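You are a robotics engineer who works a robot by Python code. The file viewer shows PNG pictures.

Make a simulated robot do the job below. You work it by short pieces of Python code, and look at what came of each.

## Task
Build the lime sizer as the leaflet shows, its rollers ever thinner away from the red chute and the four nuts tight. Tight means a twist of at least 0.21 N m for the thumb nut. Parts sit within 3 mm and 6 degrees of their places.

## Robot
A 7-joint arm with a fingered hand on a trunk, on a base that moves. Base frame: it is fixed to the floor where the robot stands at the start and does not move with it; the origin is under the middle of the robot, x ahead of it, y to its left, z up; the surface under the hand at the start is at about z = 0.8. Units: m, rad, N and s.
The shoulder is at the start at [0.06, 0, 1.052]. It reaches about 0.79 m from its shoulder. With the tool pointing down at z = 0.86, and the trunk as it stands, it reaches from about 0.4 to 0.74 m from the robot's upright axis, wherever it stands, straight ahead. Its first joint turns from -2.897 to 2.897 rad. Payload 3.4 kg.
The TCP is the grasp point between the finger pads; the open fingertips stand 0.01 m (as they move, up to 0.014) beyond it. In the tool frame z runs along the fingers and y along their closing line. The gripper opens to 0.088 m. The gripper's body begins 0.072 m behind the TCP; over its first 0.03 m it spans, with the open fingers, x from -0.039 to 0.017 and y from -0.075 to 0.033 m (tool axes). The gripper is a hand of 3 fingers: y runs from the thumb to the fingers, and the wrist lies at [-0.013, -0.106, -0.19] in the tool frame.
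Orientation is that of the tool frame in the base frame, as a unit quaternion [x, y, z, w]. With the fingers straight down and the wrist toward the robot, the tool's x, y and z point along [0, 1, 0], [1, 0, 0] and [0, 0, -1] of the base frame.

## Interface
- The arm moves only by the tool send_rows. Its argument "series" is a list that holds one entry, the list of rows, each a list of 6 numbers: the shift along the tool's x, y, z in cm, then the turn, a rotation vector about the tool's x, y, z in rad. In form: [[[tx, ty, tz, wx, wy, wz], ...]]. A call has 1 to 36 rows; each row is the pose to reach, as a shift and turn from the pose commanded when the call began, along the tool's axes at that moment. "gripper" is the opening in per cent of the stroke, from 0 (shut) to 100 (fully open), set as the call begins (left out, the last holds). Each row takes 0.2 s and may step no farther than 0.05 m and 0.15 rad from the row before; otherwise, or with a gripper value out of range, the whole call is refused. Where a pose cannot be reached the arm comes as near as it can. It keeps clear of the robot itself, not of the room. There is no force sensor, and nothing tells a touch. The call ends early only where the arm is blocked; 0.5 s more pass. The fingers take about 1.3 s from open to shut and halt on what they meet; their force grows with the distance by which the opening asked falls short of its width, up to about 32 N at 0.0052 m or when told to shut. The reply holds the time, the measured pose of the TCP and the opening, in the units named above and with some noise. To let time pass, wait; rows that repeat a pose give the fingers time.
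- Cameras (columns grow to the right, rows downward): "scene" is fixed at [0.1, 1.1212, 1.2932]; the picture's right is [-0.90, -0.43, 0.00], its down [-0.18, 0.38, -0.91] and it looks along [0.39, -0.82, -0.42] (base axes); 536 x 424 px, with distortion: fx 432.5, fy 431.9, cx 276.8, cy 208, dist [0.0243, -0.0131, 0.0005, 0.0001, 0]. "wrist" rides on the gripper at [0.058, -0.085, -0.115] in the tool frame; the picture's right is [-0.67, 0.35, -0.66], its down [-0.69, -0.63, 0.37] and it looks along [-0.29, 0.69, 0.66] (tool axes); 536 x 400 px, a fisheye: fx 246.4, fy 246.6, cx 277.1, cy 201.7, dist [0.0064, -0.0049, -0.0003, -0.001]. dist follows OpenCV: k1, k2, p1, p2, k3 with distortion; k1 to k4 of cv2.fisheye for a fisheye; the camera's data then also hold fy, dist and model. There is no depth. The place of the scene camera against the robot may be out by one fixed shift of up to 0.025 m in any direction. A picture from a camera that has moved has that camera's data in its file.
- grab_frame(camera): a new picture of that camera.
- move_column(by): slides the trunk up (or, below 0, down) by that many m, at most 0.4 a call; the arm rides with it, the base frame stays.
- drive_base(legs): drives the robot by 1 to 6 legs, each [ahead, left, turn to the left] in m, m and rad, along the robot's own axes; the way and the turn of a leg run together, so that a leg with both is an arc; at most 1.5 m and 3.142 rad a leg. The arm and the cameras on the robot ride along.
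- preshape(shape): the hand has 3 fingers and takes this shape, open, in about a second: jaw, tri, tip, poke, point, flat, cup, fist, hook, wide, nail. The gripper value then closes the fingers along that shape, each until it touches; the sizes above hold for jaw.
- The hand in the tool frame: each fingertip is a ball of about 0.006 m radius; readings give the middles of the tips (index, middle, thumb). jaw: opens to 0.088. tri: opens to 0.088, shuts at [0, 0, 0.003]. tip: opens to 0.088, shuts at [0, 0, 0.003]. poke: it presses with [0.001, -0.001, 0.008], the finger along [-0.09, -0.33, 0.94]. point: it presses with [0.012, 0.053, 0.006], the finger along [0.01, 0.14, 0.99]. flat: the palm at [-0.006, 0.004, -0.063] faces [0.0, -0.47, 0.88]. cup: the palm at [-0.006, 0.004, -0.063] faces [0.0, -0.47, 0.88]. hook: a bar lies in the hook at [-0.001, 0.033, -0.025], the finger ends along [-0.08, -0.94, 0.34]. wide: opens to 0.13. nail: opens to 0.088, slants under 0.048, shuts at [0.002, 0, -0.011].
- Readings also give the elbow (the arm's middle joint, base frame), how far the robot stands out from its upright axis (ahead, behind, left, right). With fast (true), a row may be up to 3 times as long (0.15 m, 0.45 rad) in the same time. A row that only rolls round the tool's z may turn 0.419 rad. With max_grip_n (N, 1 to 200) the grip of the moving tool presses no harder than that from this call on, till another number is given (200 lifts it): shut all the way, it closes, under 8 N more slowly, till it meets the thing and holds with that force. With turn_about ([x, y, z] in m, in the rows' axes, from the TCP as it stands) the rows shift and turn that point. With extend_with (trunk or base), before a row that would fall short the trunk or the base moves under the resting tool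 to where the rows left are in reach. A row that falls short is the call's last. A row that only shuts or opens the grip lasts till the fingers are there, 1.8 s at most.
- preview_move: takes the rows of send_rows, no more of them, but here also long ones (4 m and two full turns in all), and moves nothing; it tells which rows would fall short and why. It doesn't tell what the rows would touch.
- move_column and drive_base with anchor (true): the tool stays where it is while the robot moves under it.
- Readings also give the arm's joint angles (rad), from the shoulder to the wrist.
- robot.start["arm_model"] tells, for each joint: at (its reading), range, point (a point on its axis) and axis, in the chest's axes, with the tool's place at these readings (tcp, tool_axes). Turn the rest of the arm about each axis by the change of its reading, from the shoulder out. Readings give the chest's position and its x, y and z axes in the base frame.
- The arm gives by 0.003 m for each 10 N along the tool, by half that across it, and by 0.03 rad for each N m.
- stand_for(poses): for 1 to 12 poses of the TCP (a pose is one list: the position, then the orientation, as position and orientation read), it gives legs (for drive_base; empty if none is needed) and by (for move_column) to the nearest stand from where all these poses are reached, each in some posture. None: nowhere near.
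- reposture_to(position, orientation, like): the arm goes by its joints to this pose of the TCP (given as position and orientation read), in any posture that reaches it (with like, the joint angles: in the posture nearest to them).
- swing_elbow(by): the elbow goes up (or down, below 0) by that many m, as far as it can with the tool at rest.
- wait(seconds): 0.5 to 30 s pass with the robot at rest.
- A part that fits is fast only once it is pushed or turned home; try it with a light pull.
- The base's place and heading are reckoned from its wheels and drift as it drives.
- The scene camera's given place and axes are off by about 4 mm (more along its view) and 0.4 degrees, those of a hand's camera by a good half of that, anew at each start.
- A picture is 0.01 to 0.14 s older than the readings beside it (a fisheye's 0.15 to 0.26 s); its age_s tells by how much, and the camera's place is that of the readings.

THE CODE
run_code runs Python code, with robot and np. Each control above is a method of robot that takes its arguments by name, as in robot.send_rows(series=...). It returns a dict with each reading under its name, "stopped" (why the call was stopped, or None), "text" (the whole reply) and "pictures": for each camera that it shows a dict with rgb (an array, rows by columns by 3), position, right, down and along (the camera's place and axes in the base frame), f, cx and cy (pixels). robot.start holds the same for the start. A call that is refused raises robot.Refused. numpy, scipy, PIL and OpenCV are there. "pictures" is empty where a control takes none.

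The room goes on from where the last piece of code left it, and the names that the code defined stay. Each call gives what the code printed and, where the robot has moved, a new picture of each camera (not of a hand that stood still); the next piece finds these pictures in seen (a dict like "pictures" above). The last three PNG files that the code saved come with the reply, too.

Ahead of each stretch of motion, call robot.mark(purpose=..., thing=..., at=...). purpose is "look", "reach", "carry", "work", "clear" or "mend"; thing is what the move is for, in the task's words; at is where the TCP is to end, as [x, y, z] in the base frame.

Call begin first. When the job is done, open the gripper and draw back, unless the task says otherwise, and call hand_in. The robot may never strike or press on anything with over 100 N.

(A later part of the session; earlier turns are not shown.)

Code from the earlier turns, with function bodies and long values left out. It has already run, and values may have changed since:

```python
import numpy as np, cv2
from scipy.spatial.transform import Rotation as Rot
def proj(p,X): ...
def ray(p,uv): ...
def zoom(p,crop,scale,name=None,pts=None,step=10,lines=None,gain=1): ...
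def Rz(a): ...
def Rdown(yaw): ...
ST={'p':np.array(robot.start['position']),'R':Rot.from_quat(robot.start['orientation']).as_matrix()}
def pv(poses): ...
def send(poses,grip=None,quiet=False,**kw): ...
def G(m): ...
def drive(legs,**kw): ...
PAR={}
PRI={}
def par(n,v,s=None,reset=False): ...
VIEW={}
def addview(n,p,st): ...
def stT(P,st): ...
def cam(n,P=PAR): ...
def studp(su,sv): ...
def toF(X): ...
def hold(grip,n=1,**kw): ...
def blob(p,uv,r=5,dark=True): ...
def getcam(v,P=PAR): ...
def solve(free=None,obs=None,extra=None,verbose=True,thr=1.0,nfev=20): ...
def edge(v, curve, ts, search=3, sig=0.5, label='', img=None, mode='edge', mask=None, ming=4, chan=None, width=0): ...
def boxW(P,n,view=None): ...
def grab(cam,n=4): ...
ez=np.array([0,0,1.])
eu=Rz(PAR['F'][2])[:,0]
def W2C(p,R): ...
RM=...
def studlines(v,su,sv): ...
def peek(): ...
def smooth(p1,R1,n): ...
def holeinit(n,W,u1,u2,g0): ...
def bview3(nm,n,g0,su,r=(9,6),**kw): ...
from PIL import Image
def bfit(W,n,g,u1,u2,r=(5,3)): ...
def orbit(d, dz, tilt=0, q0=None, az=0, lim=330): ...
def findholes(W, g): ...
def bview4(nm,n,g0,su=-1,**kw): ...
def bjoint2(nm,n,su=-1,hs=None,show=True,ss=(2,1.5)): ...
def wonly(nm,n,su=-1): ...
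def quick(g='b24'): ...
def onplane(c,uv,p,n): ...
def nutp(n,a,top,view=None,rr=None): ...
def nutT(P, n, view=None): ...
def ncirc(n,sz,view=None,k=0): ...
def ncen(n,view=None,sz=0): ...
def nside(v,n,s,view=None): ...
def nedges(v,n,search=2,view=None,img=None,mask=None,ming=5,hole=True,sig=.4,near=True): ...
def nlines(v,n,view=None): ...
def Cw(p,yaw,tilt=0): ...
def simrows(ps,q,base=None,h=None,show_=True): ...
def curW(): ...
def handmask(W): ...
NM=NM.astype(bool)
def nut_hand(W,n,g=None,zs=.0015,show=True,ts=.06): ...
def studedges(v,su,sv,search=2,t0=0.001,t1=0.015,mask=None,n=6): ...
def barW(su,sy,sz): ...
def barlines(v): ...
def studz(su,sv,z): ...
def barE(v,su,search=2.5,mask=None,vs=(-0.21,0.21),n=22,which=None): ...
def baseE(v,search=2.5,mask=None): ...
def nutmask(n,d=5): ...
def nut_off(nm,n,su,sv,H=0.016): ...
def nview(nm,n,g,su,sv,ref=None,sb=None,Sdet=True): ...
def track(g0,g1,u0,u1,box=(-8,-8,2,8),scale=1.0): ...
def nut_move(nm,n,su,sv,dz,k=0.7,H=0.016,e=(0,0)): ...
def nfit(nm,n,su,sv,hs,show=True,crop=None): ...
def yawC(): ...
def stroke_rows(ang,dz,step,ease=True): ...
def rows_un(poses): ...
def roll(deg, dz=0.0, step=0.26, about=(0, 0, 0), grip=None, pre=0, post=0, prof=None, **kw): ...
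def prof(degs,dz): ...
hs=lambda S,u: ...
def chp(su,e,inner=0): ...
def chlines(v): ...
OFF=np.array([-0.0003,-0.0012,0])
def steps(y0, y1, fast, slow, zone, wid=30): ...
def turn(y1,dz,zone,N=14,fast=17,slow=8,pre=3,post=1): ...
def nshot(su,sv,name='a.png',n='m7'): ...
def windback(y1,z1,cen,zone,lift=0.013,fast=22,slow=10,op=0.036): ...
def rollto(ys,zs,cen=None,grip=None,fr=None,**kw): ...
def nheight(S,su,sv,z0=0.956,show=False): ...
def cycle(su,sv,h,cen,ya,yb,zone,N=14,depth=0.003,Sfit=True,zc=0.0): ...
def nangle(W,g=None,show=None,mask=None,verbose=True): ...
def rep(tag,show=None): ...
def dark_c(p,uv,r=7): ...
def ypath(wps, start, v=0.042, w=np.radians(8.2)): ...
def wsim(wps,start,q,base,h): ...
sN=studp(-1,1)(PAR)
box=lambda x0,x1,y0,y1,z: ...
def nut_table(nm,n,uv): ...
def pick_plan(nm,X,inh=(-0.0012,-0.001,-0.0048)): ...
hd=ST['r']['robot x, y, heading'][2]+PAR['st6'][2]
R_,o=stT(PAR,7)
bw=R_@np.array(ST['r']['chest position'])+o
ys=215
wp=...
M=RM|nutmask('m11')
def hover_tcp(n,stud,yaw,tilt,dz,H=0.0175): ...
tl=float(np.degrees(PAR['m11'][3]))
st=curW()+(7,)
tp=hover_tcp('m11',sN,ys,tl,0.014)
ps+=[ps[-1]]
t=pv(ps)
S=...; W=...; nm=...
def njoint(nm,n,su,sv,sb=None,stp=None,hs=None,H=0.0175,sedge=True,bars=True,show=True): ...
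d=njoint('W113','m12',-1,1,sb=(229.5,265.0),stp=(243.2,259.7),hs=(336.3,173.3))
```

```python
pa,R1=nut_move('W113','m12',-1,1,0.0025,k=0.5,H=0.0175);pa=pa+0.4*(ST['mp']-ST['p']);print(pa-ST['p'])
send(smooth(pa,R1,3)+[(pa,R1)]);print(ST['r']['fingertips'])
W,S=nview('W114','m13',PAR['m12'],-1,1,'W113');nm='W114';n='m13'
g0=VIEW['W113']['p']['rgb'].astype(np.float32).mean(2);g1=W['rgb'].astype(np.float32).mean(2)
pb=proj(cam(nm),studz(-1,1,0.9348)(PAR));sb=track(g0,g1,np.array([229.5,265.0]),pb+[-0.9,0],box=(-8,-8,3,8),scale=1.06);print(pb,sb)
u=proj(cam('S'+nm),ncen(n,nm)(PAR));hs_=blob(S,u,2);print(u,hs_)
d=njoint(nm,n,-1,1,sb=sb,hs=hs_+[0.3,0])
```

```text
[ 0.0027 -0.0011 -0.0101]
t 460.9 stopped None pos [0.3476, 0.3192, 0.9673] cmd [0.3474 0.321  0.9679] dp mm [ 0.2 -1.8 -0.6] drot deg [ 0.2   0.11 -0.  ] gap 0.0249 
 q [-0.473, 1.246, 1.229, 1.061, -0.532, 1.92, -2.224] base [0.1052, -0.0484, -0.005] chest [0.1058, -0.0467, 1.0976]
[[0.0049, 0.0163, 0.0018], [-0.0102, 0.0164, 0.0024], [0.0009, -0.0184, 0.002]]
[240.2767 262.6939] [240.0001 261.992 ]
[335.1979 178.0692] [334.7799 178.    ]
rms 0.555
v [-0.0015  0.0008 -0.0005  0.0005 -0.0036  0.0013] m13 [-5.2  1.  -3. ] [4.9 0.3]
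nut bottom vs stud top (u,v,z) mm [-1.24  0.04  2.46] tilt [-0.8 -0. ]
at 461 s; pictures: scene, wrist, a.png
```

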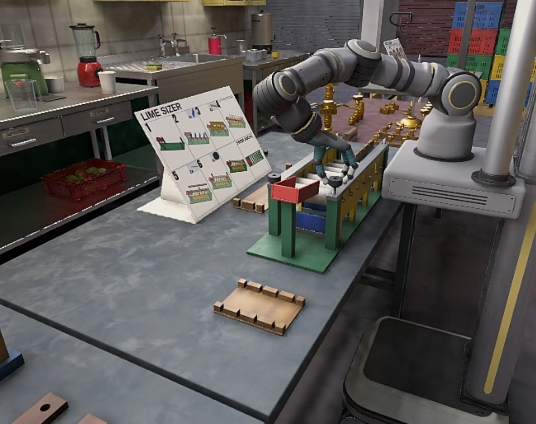

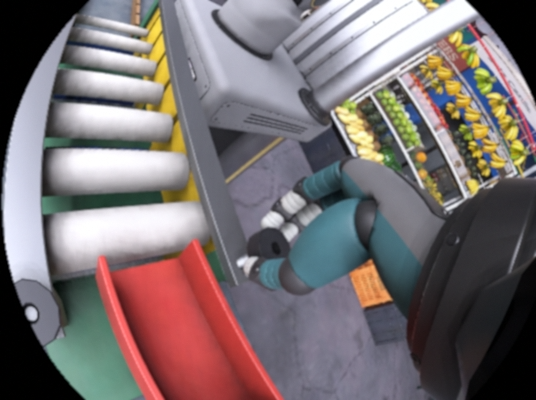

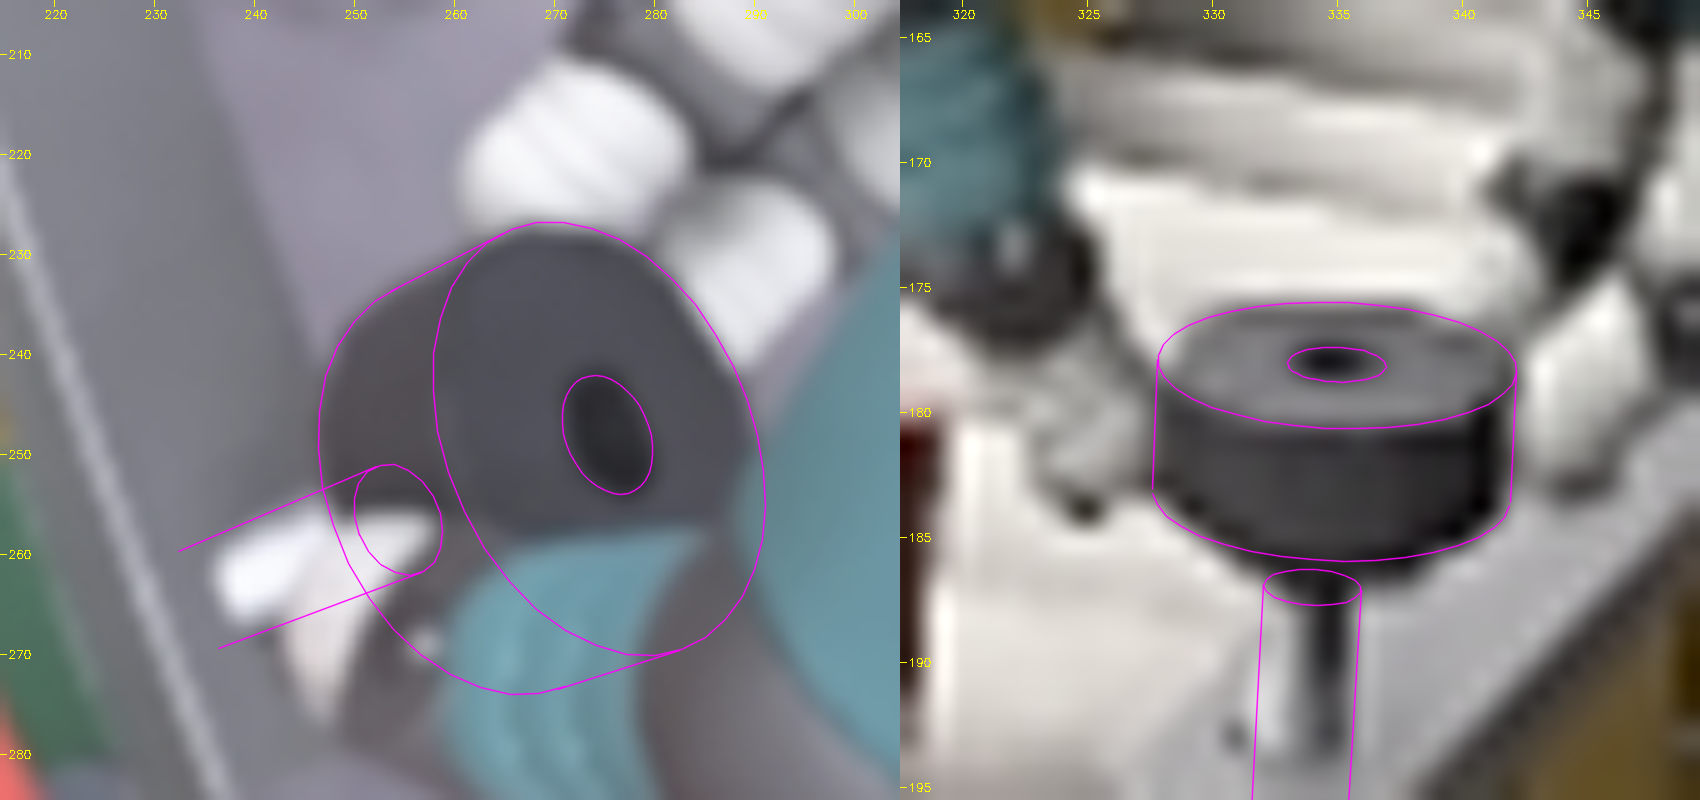

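```python
R_,o=stT(PAR,7);pa=ST['p']+R_.T@(0.0013*eu-0.001*ez)+[0,-0.0005,0];p1=pa+[0,0,-0.0065];R1=ST['R']
send([(pa,R1),((pa+p1)/2,R1),(p1,R1),(p1,R1)]);print(ST['r']['fingertips'])
W,S=nshot(-1,1);h=nheight(S,-1,1,0.9512+0.0125);print('height',h)
if h<14.2:
    p2=p1+[0,0,-(h-6.8+1.8)/1000]
    send([((p1+p2)/2,R1),(p2,R1),(p2,R1)]);print(ST['r']['fingertips'])
    W,S=nshot(-1,1,'b.png');h=nheight(S,-1,1,0.9512+0.007);print('height',h)
```

```text
t 462.5 stopped None pos [0.3486, 0.3213, 0.96] cmd [0.3487 0.3204 0.9604] dp mm [-0.1  0.9 -0.4] drot deg [ 0.25  0.21 -0.01] gap 0.0244 
 q [-0.473, 1.257, 1.218, 1.061, -0.541, 1.911, -2.234] base [0.1052, -0.0484, -0.005] chest [0.1056, -0.0465, 1.0976]
[[0.0049, 0.0163, 0.0018], [-0.0092, 0.017, 0.0028], [0.0009, -0.0184, 0.002]]
height 12.89478327346738
t 463.4 stopped None pos [0.3479, 0.3203, 0.9556] cmd [0.3487 0.3204 0.9525] dp mm [-0.8 -0.1  3.1] drot deg [ 0.29  0.05 -0.26] gap 0.023 
 q [-0.468, 1.262, 1.213, 1.073, -0.545, 1.895, -2.238] base [0.1052, -0.0484, -0.005] chest [0.106, -0.0471, 1.0989]
[[0.005, 0.0145, 0.0031], [-0.0092, 0.017, 0.0028], [0.0009, -0.0184, 0.002]]
height 7.048833018768907
at 463 s; pictures: scene, wrist, a.png, b.png
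```

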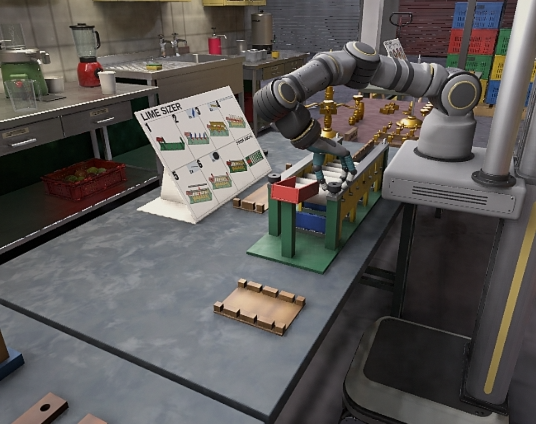

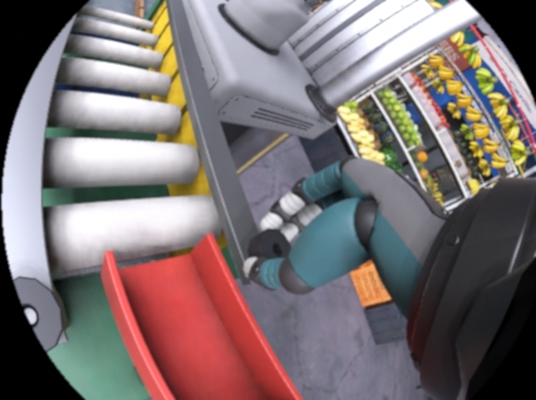

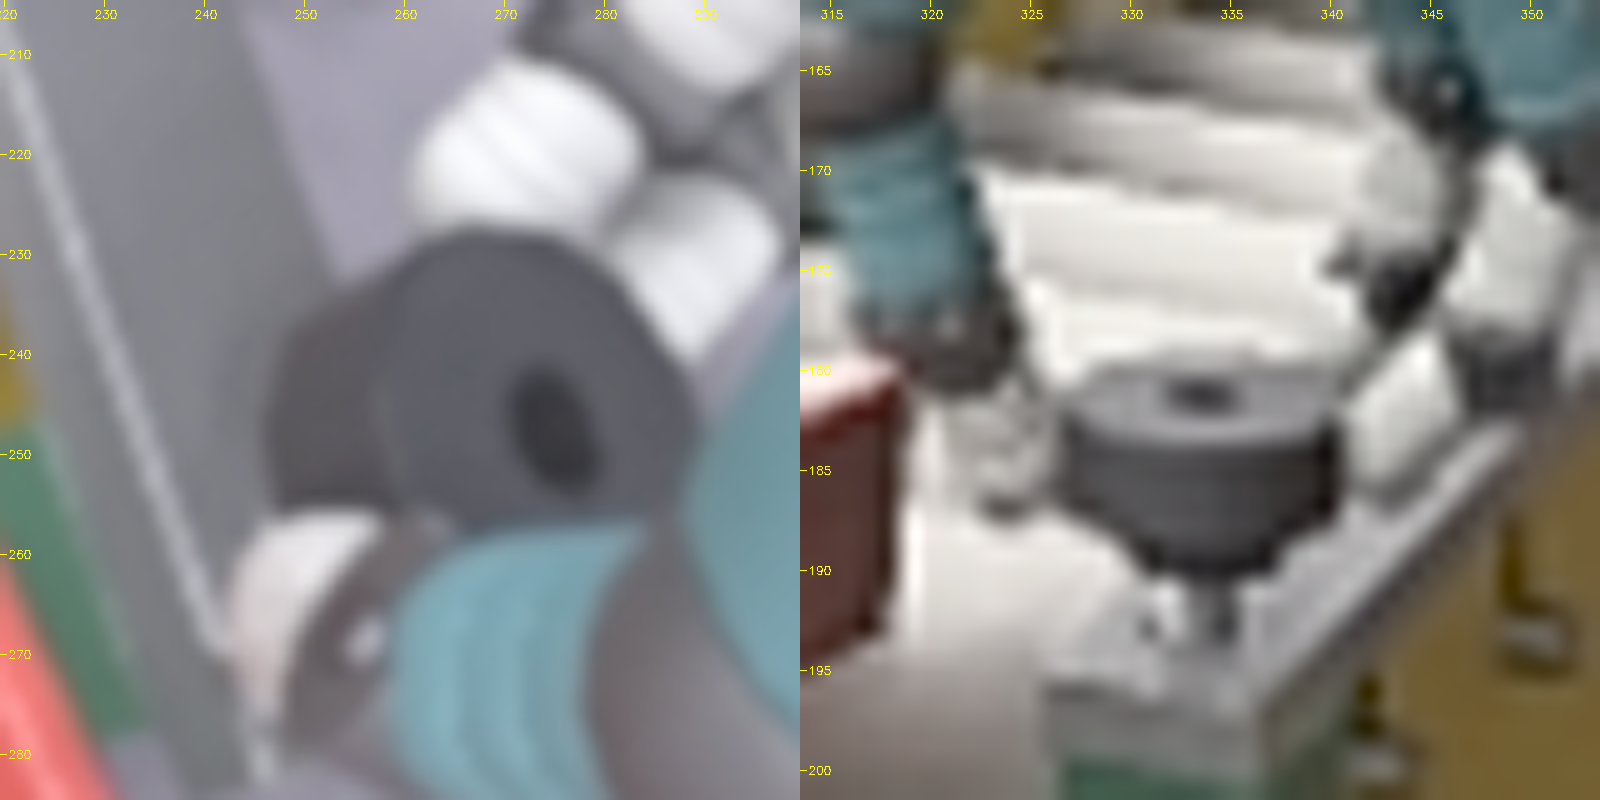

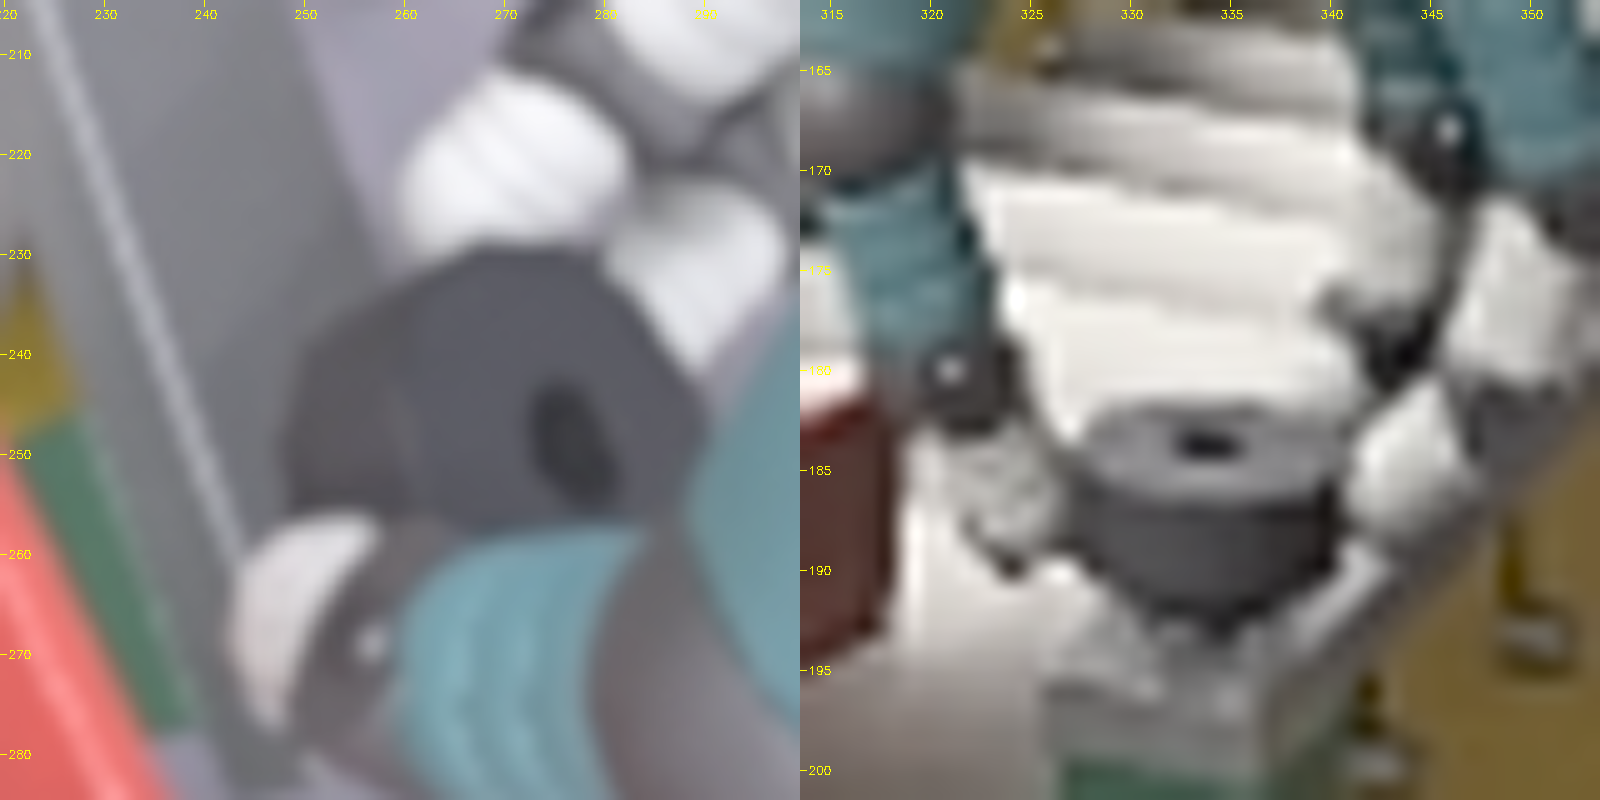

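```python
def nut_cen(W,ztop,uv=None):
    # nut axis in the command frame from a wrist picture and the known top height
    c=getcam('tool');u=blob(W,uv if uv is not None else (272,246),9);d=ST['mR']@ray(c,u);o=ST['mp']+ST['mR']@c['position'];return o+d*(ztop-o[2])/d[2]
X=nut_cen(W,0.9586,(277,250));print(X,W2C(sN,np.eye(3))[0],ST['mR'].T@(X-ST['mp']))
cen=X[:2].copy();ya=238
def pose_at(cen,yaw,z):
    R=Rdown(yaw);return np.r_[np.array(cen)-(R@OFF)[:2],z],R
pA,RA=pose_at(cen,ya,0.9586-0.0035)
ps=[(ST['p']+[0,0,0.002],ST['R'])];sv=ST['p'];ST['p']=ps[0][0];ps+=smooth(pA,RA,5);ST['p']=sv
Q=simrows(ps,ST['q'].copy());Q2=simrows([pose_at(cen,y,0.955) for y in np.arange(ya,-116,-8)],Q[-1]);print(np.round(Q2[::2],2))
```

```text
[0.3436 0.3252 0.9586] [0.3439 0.3255 0.9511] [-0.0065  0.0011 -0.0028]
  q [-0.56  1.22  1.21  1.13 -0.74  1.96 -2.53] err 0.0000 step 0.09 margin [2.3  0.79 1.35 1.03 2.12 0.05 0.47] elbow zmin 1.17
  q [-1.56  0.99 -0.73  1.13  0.45  1.85  2.86] err 0.0001 step 0.56 margin [0.84 0.84 1.32 0.31 2.07 0.05 0.14] elbow zmin 1.18
[[-0.56  1.22  1.21  1.13 -0.74  1.96 -2.53]
 [-0.53  1.22  1.21  1.13 -0.68  1.92 -2.42]
 [-0.45  1.21  1.22  1.18 -0.58  1.8  -2.2 ]
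 [-0.34  1.18  1.23  1.28 -0.5   1.64 -1.99]
 [-0.23  1.14  1.24  1.4  -0.43  1.46 -1.79]
 [-0.12  1.08  1.24  1.54 -0.38  1.25 -1.6 ]
 [-0.01  1.    1.25  1.69 -0.33  1.03 -1.41]
 [ 0.07  0.9   1.25  1.84 -0.28  0.8  -1.22]
 [ 0.12  0.77  1.23  1.97 -0.23  0.58 -1.01]
 [ 0.13  0.6   1.2   2.09 -0.15  0.37 -0.78]
 [ 0.02  0.39  1.09  2.18 -0.06  0.2  -0.53]
 [-0.45  0.2   0.64  2.24 -0.04  0.1  -0.14]
 [-1.53  0.16 -0.38  2.25 -0.58  0.13  0.78]
 [-1.92  0.23 -0.71  2.22 -0.79  0.28  1.31]
 [-2.01  0.3  -0.74  2.14 -0.72  0.47  1.55]
 [-2.02  0.39 -0.72  2.04 -0.59  0.67  1.7 ]
 [-2.    0.49 -0.71  1.91 -0.44  0.86  1.82]
 [-1.96  0.59 -0.7   1.76 -0.3   1.06  1.94]
 [-1.9   0.69 -0.7   1.62 -0.17  1.25  2.06]
 [-1.83  0.79 -0.7   1.47 -0.03  1.43  2.2 ]
 [-1.75  0.87 -0.71  1.34  0.1   1.59  2.36]
 [-1.67  0.93 -0.72  1.23  0.23  1.73  2.55]
 [-1.59  0.97 -0.72  1.15  0.37  1.82  2.75]]
at 463 s; pictures: none, as the robot has not moved
```

```python
robot.mark(purpose='work',thing='thumb nut',at=pA.tolist())
send([ps[0]]+ps,G(0.037));print(ST['r']['fingertips']);ST['yaw']=float(ya)
W,S=nshot(-1,1,'b.png');X=nut_cen(W,0.9586);print(X,ST['mR'].T@(X-ST['mp']));h=nheight(S,-1,1,0.9582);print(h)
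t=robot.preview_move(series=[[[0,0,0,0,0,float(a)] for a in np.radians(np.arange(10,351,10))]])['text'];print(t[:200])
if t.startswith('every') and np.linalg.norm((ST['mR'].T@(X-ST['mp']))[:2]-OFF[:2])<0.0035:
    turn(-112,0.0025,52,N=14,fast=19,slow=8,post=0)
    W,S=nshot(-1,1);h2=nheight(S,-1,1,0.9572);print(h2,h-h2)
```

```text
t 465.3 stopped None pos [0.3426, 0.3219, 0.9552] cmd [0.3433 0.324  0.9551] dp mm [-0.7 -2.1  0.1] drot deg [-0.03 -0.11  0.06] gap 0.0362 
 q [-0.546, 1.234, 1.239, 1.136, -0.759, 1.967, -2.519] base [0.1052, -0.0484, -0.005] chest [0.1048, -0.0479, 1.099]
[[0.005, 0.0259, 0.0034], [-0.0099, 0.0242, 0.0038], [-0.0003, -0.025, 0.0021]]
[0.3446 0.3237 0.9586] [ 0.0007 -0.0026 -0.0034]
7.070039408271223
every row is in reach
fingertips at the last pose, as now bent (base frame): [[0.339, 0.298, 0.951], [0.325, 0.304, 0.951], [0.353, 0.346, 0.954]]
t 471.7 stopped None pos [0.3447, 0.322, 0.9541] cmd [0.3435 0.324  0.9526] dp mm [ 1.2 -2.   1.5] drot deg [-0.13 -0.09 -0.26] gap 0.0181 
 q [-1.492, 0.935, -0.578, 1.141, 0.328, 1.822, 2.896] base [0.1052, -0.0484, -0.005] chest [0.1051, -0.048, 1.0973]
[[0.0063, 0.0131, 0.004], [-0.0098, 0.0122, 0.0031], [-0.0003, -0.0222, 0.0025]]
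5.89569976927018 1.174339639001043
at 472 s; pictures: scene, wrist, b.png, a.png
```

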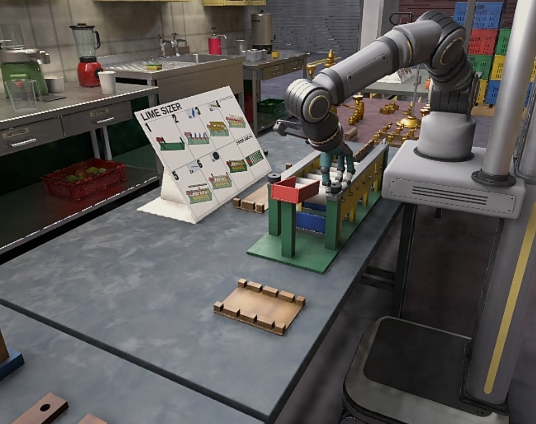

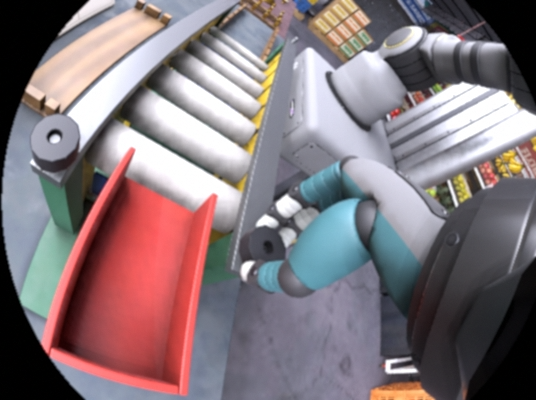

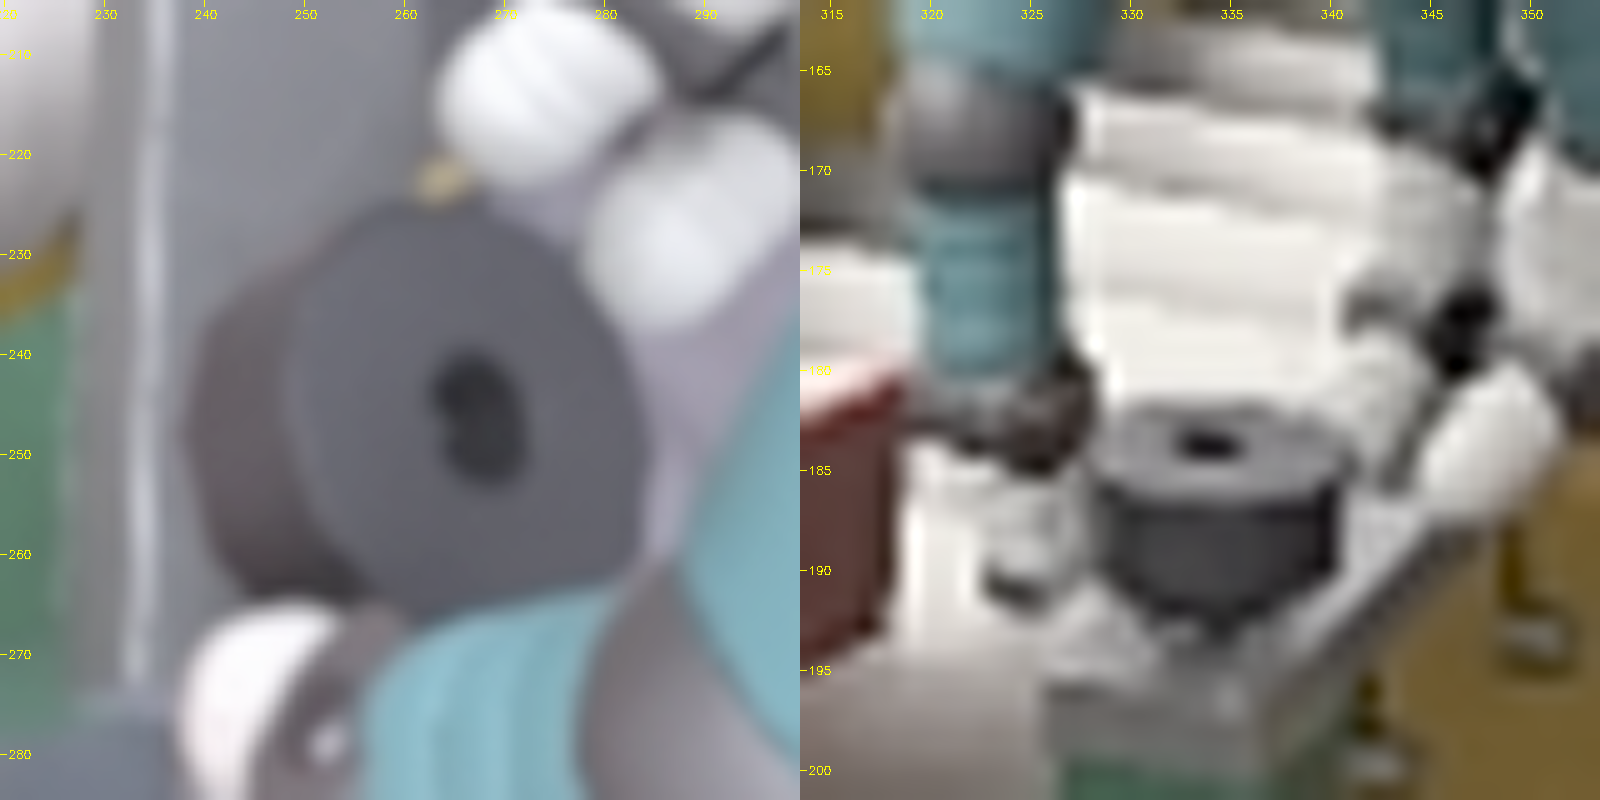

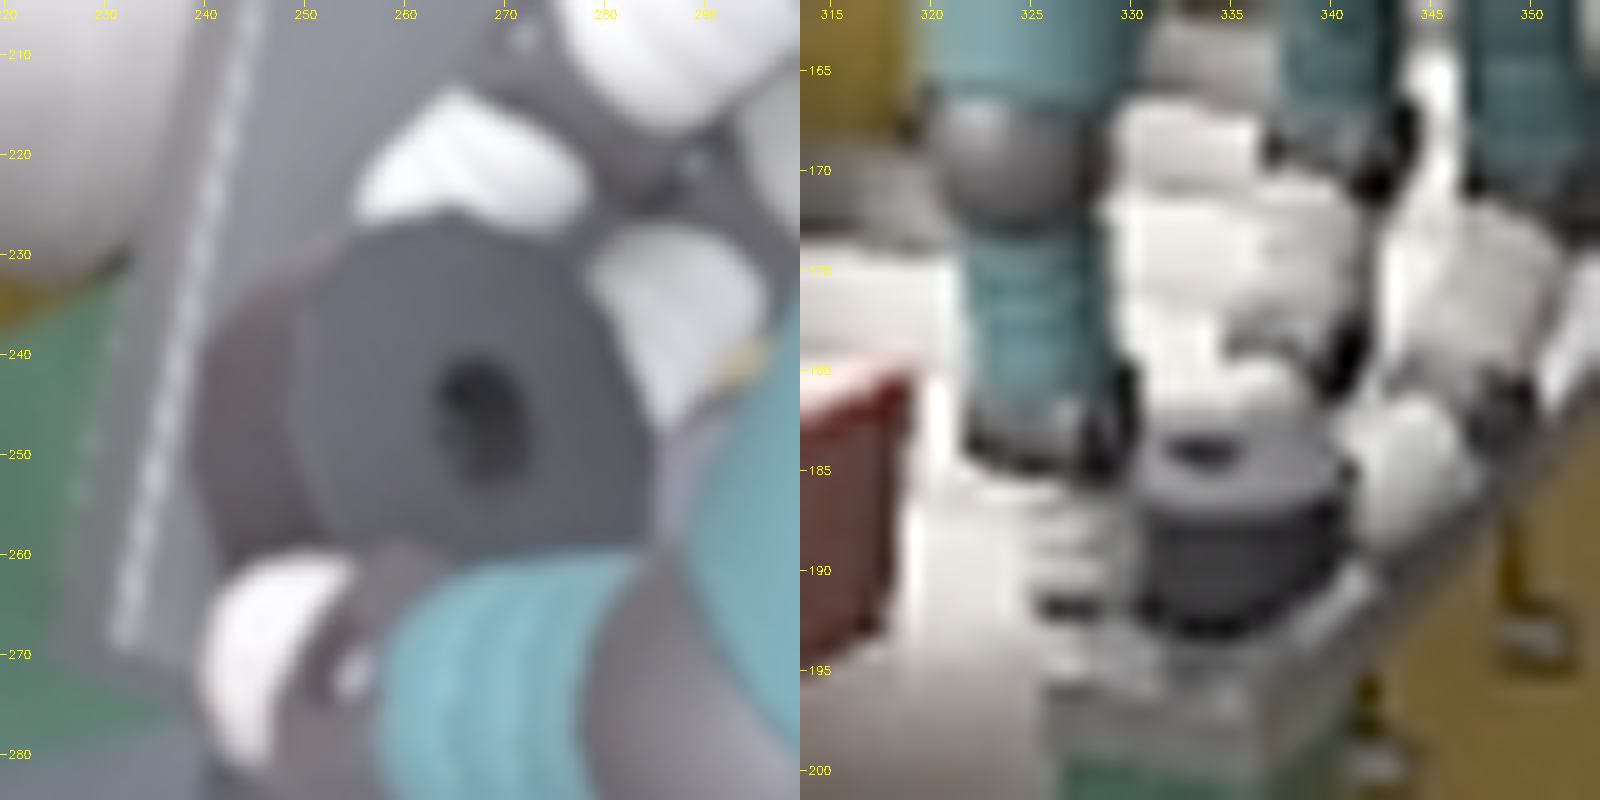

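```python
X=nut_cen(W,0.9574);print(X);cen=np.array([0.3447,0.3246]);h=h2;ims=[]
def cycle(su,sv,h,cen,ya,yb,zone,N=14,depth=0.003,zc=0.0):
    zg=studp(su,sv)(PAR)[2]+h/1000-depth+zc;adv=1.25e-3*(ya-yb)/360
    windback(ya,zg,cen,zone,slow=10)
    turn(yb,adv,zone,N=N,fast=20,slow=8.5,post=0)
    W,S=nshot(su,sv)
    h2=nheight(S,su,sv,studp(su,sv)(PAR)[2]+h/1000-adv*0.8)
    print('>>> height',round(h2,2),'drop',round(h-h2,2),'of',round(adv*1000,2));return h2,W,S
for k in range(2):
    h2,W,S=cycle(-1,1,h,cen,238,-112,52);ims.append(np.array(Image.open('a.png'))[::2,::2]);dr=h-h2;h=h2
    if dr<0.9 or ST['r']['stopped'] or ST['r']['fingertips'][2][0]<-0.0035:break
Image.fromarray(np.vstack(ims)).save('b.png')
```

```text
[0.3458 0.3237 0.9574]
t 478.1 stopped None pos [0.3467, 0.3221, 0.9554] cmd [0.3443 0.3234 0.9541] dp mm [ 2.4 -1.3  1.3] drot deg [0.06 0.22 0.06] gap 0.0371 
 q [-0.726, 0.988, 0.735, 1.127, -0.384, 1.84, -2.751] base [0.1052, -0.0484, -0.005] chest [0.1052, -0.0476, 1.0975]
[[0.0048, 0.024, 0.0033], [-0.0092, 0.0244, 0.0025], [0.0007, -0.0251, 0.0027]]
t 485.1 stopped None pos [0.3439, 0.323, 0.9527] cmd [0.3445 0.3234 0.9529] dp mm [-0.6 -0.4 -0.2] drot deg [-0.09  0.13 -0.01] gap 0.0226 
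 q [-1.52, 0.951, -0.637, 1.141, 0.368, 1.829, 2.861] base [0.1052, -0.0484, -0.005] chest [0.105, -0.0476, 1.0972]
[[0.0057, 0.0148, 0.0029], [-0.0087, 0.013, 0.0032], [0.0001, -0.021, 0.0021]]
>>> height 4.8 drop 1.09 of 1.22
t 491.7 stopped None pos [0.3455, 0.322, 0.9532] cmd [0.3443 0.3234 0.953 ] dp mm [ 1.2 -1.4  0.2] drot deg [-0.08  0.14  0.06] gap 0.0359 
 q [-0.737, 0.986, 0.714, 1.126, -0.372, 1.834, -2.758] base [0.1052, -0.0484, -0.005] chest [0.1051, -0.0475, 1.0973]
[[0.0051, 0.0222, 0.0035], [-0.0091, 0.0236, 0.0032], [0.0001, -0.0247, 0.002]]
t 498.7 stopped None pos [0.3463, 0.3225, 0.9512] cmd [0.3445 0.3234 0.9518] dp mm [ 1.8 -0.9 -0.6] drot deg [ 0.09 -0.13 -0.15] gap 0.0208 
 q [-1.515, 0.948, -0.627, 1.152, 0.358, 1.815, 2.864] base [0.1052, -0.0485, -0.005] chest [0.106, -0.0478, 1.0984]
[[0.0063, 0.0132, 0.0032], [-0.0088, 0.0146, 0.0032], [-0.0001, -0.0209, 0.0035]]
>>> height 3.83 drop 0.98 of 1.22
at 499 s; pictures: scene, wrist, a.png, b.png
```

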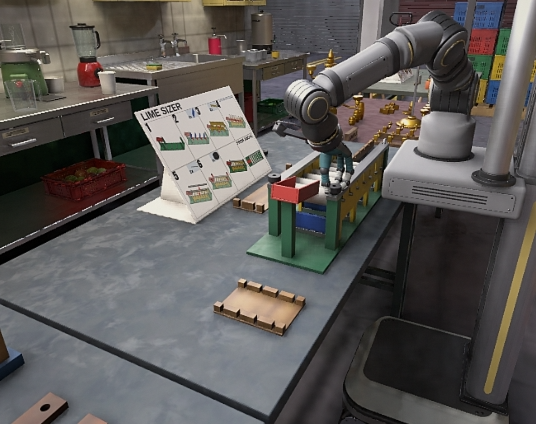

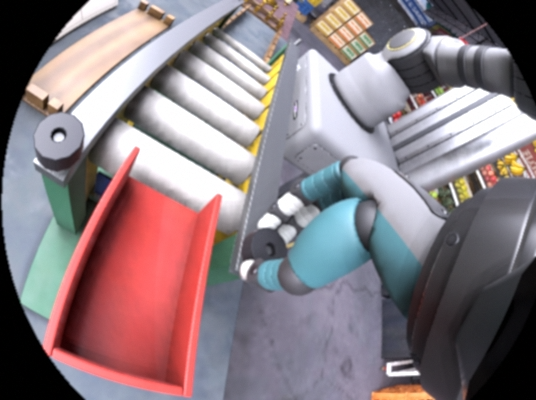

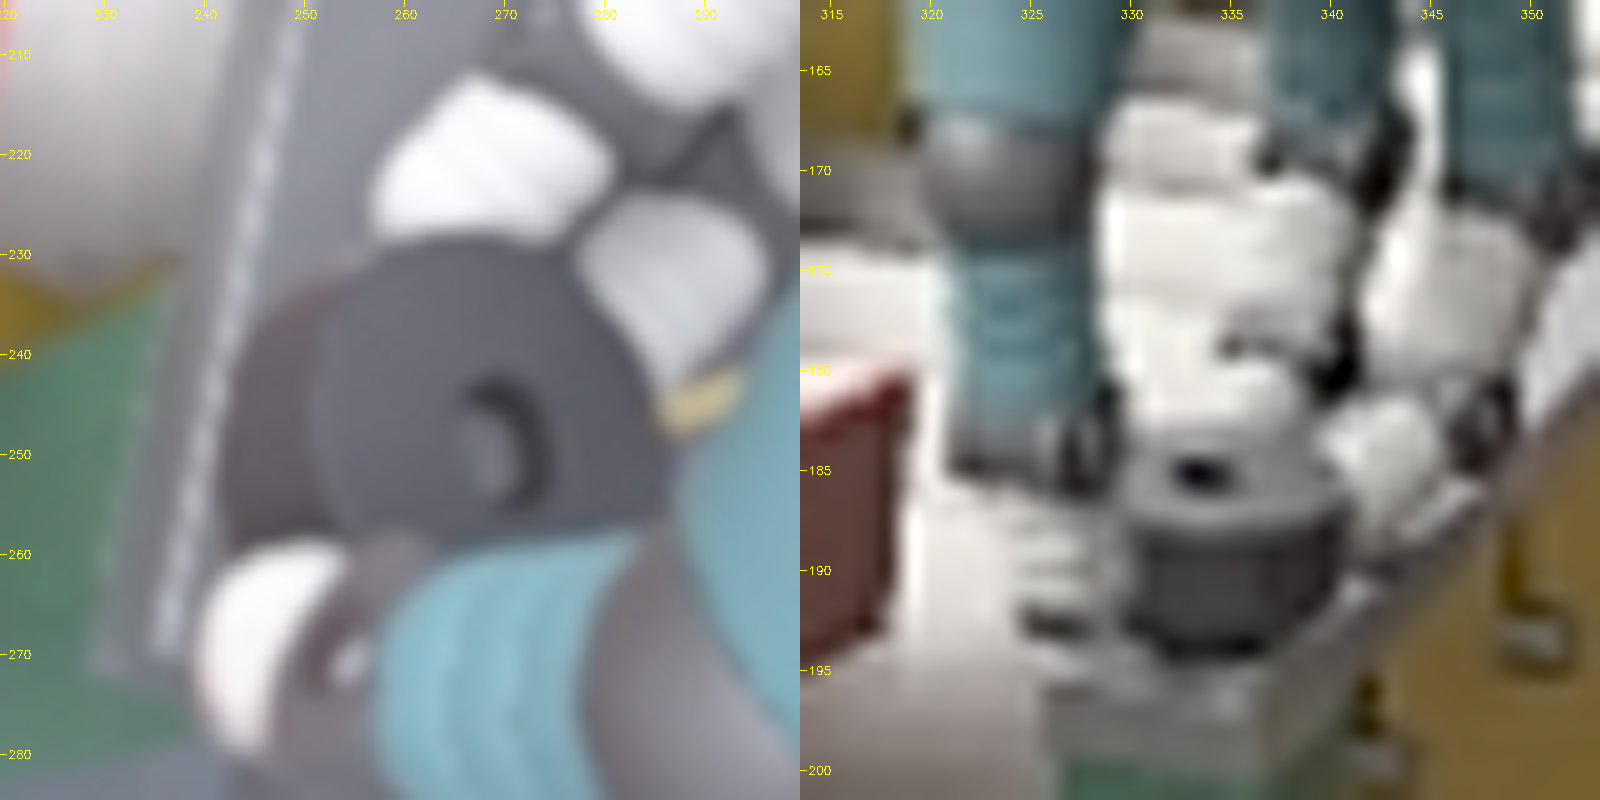

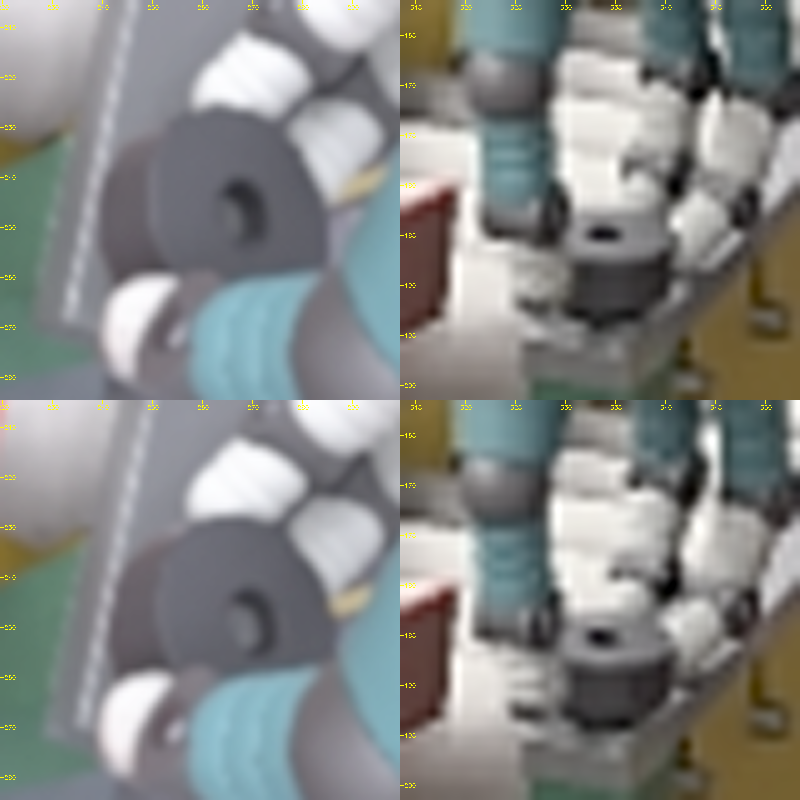

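```python
import inspect
s=studp(-1,1)(PAR);zg=s[2]+h/1000-0.003
cen=np.array([0.3452,0.3242])
robot.mark(purpose='work',thing='thumb nut on the near stud by the chute',at=[float(cen[0]),float(cen[1]),float(zg)])
windback(238,zg,cen,52,slow=10)
turn(120,1.25e-3*118/360,52,N=14,fast=20,slow=8.5,post=0)
def lag():
    dr=Rot.from_matrix(ST['R'].T@ST['mR']).as_rotvec();ft=np.array(ST['r']['fingertips']);return np.degrees(dr[2]),ft[2,0],ft[0,0],ft[1,0],ST['r']['finger_gap']
print(np.round(lag(),4))
W,S=nshot(-1,1);print('h',nheight(S,-1,1,s[2]+0.0034));rep('t')
```

```text
t 505.1 stopped None pos [0.3449, 0.3215, 0.9534] cmd [0.3448 0.323  0.9521] dp mm [ 0.1 -1.5  1.3] drot deg [0.17 0.19 0.31] gap 0.0365 
 q [-0.738, 0.977, 0.707, 1.14, -0.365, 1.826, -2.761] base [0.1052, -0.0484, -0.005] chest [0.1069, -0.0468, 1.0983]
[[0.0056, 0.0242, 0.0032], [-0.0095, 0.0235, 0.0039], [-0.0002, -0.0256, 0.0022]]
t 508.3 stopped None pos [0.3417, 0.327, 0.9523] cmd [0.3443 0.3251 0.9516] dp mm [-2.6  1.9  0.7] drot deg [0.22 0.06 0.49] gap 0.0195 
 q [-0.257, 0.461, 0.71, 1.957, 0.529, 0.66, -1.627] base [0.1052, -0.0484, -0.005] chest [0.1043, -0.0464, 1.0973]
[[0.0057, 0.0136, 0.0025], [-0.0099, 0.0139, 0.0057], [-0.0038, -0.0201, 0.0023]]
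[-0.4901 -0.0038  0.0057 -0.0099  0.0195]
h 2.1619403056083453
t yaw 120.0 dp tool [ 1.3  3.  -0.6] drot tool [-0.22 -0.06 -0.49]
centre [-2.1 -2.1 -3.3] phase in hand -1.8 amp 0.13 sd 0.8 n 88 | world cw angle mod 30: 27.7
at 508 s; pictures: scene, wrist, a.png
```

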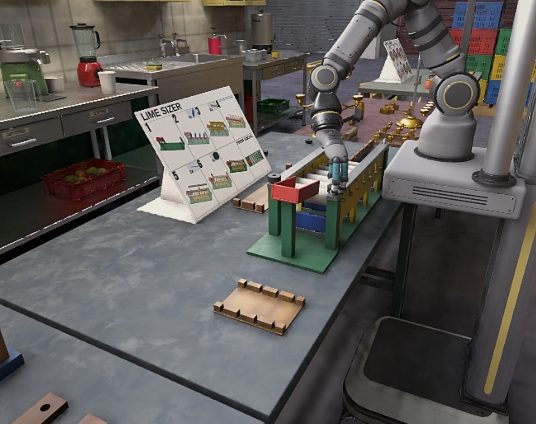

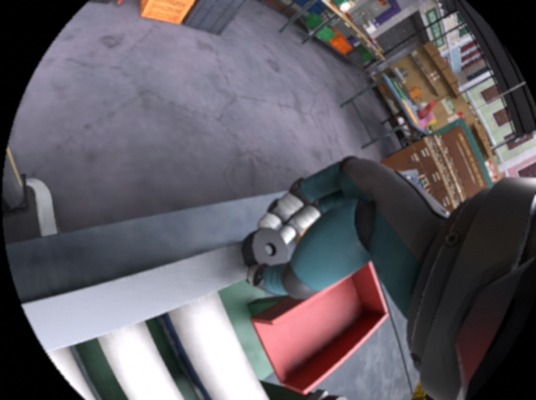

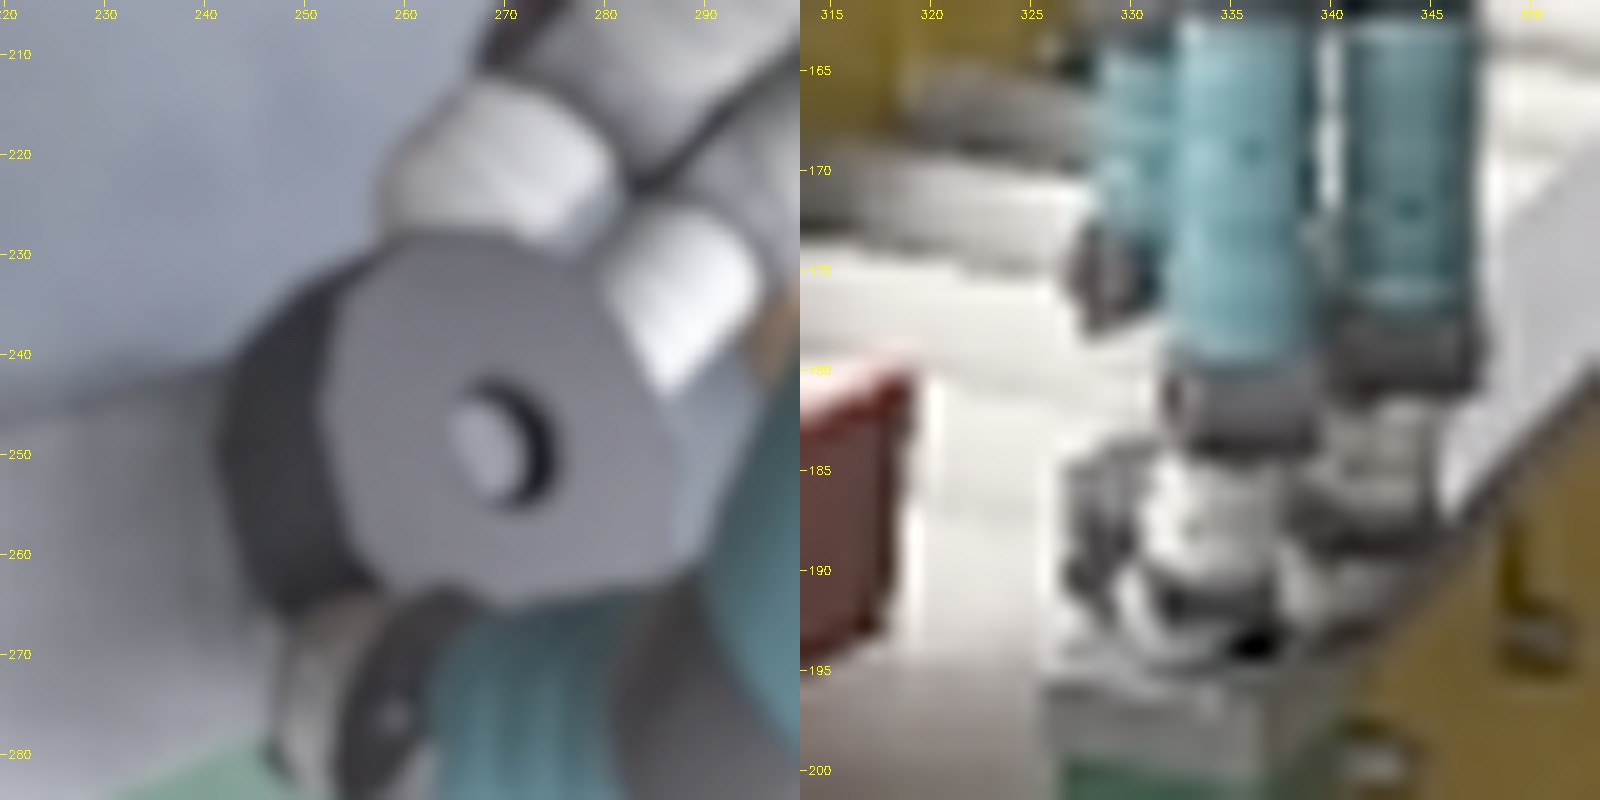

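```python
robot.mark(purpose='work',thing='thumb nut on the near stud by the chute',at=[float(x) for x in ST['p']])
hold(G(0.036),2);W,a=rep('open')
print(nut_cen(W,s[2]+0.0028), 'cmd axis',(ST['p']+ST['R']@OFF), ST['mp'])
W,S=nshot(-1,1);print('h',nheight(S,-1,1,s[2]+0.003))
```

```text
t 509.8 stopped None pos [0.3445, 0.3232, 0.953] cmd [0.3443 0.3251 0.9516] dp mm [ 0.2 -1.9  1.4] drot deg [ 0.03 -0.11 -0.09] gap 0.0371 
 q [-0.255, 0.457, 0.707, 1.96, 0.529, 0.656, -1.621] base [0.1053, -0.0484, -0.005] chest [0.1067, -0.0463, 1.0982]
open yaw 120.0 dp tool [ 0.8 -1.7 -1.4] drot tool [ 0.03 -0.11  0.09]
centre [-1.   1.  -4.1] phase in hand -3.4 amp 0.13 sd 0.7 n 93 | world cw angle mod 30: 26.7
[0.3457 0.3288 0.954 ] cmd axis [0.3452 0.3242 0.9516] [0.3445 0.3232 0.953 ]
h 1.6062550503577189
at 510 s; pictures: scene, wrist, a.png
```

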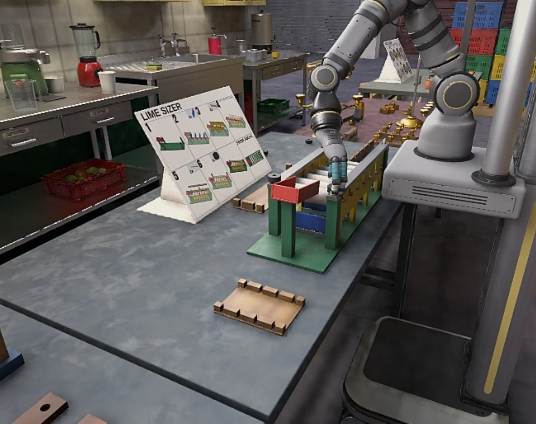

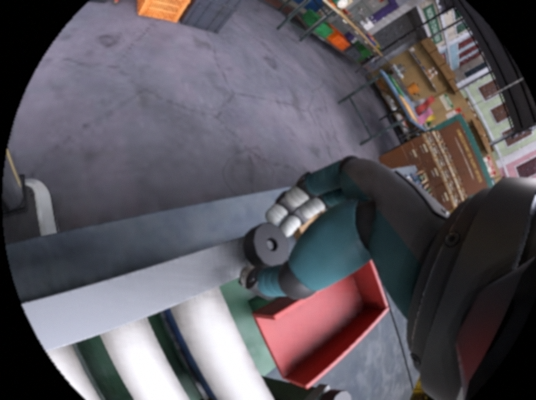

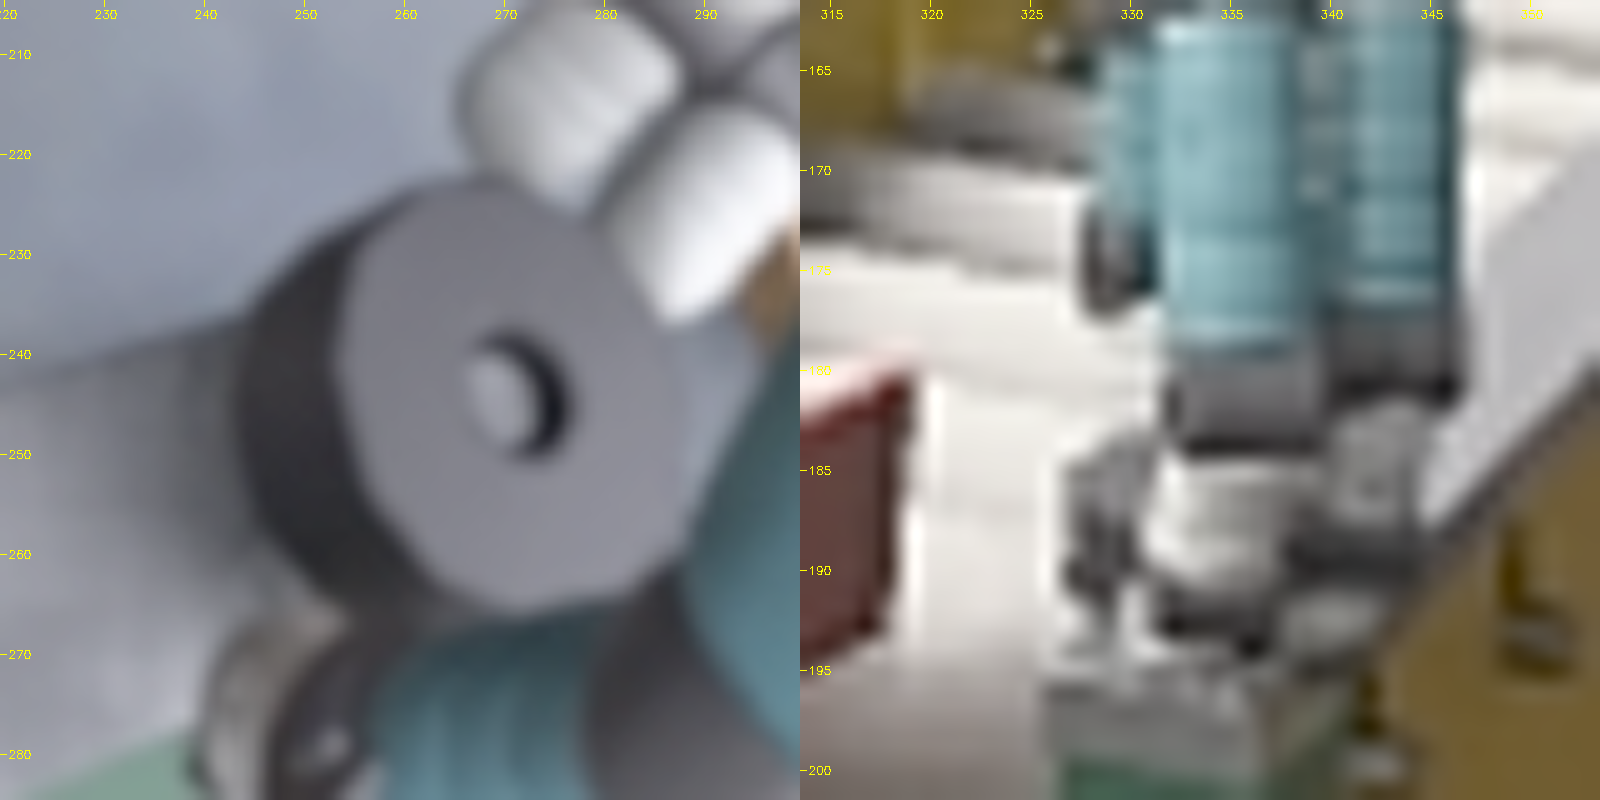

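```python
p=ST['p']+ST['R']@np.array([-0.0005,0.0018,0.0008])
send([(p,ST['R'])]*2,0,max_grip_n=200)
print(np.round(lag(),4))
y0=ST['yaw'];z=ST['p'][2]
rollto([y0-6,y0-14,y0-22,y0-28,y0-30],[z]*5)
print(np.round(lag(),4));W,a=rep('tw');W,S=nshot(-1,1)
```

```text
t 510.8 stopped None pos [0.3423, 0.3263, 0.9516] cmd [0.3439 0.3269 0.9508] dp mm [-1.6 -0.6  0.8] drot deg [ 0.03 -0.11 -0.09] gap 0.0267 
 q [-0.264, 0.463, 0.705, 1.955, 0.525, 0.653, -1.616] base [0.1052, -0.0484, -0.005] chest [0.1065, -0.0461, 1.0982]
[ 0.0929  0.0005  0.0042 -0.0094  0.0267]
t 512.2 stopped None pos [0.3408, 0.3268, 0.95] cmd [0.3444 0.3272 0.9508] dp mm [-3.6 -0.4 -0.8] drot deg [0.   0.11 0.92] gap 0.018 
 q [-0.304, 0.288, 0.7, 2.164, 0.721, 0.302, -1.302] base [0.1051, -0.0484, -0.005] chest [0.105, -0.0473, 1.098]
[[0.0042, 0.0144, 0.0031], [-0.0092, 0.0163, 0.0033], [-0.0056, -0.0177, 0.0005]]
[-0.9167 -0.0056  0.0042 -0.0092  0.018 ]
tw yaw 90.0 dp tool [ 3.6 -0.4  0.9] drot tool [-0.    0.11 -0.92]
centre [-1.8 -1.8 -4.3] phase in hand -8.1 amp 0.22 sd 1.9 n 43 | world cw angle mod 30: 21.0
at 512 s; pictures: scene, wrist, a.png
```

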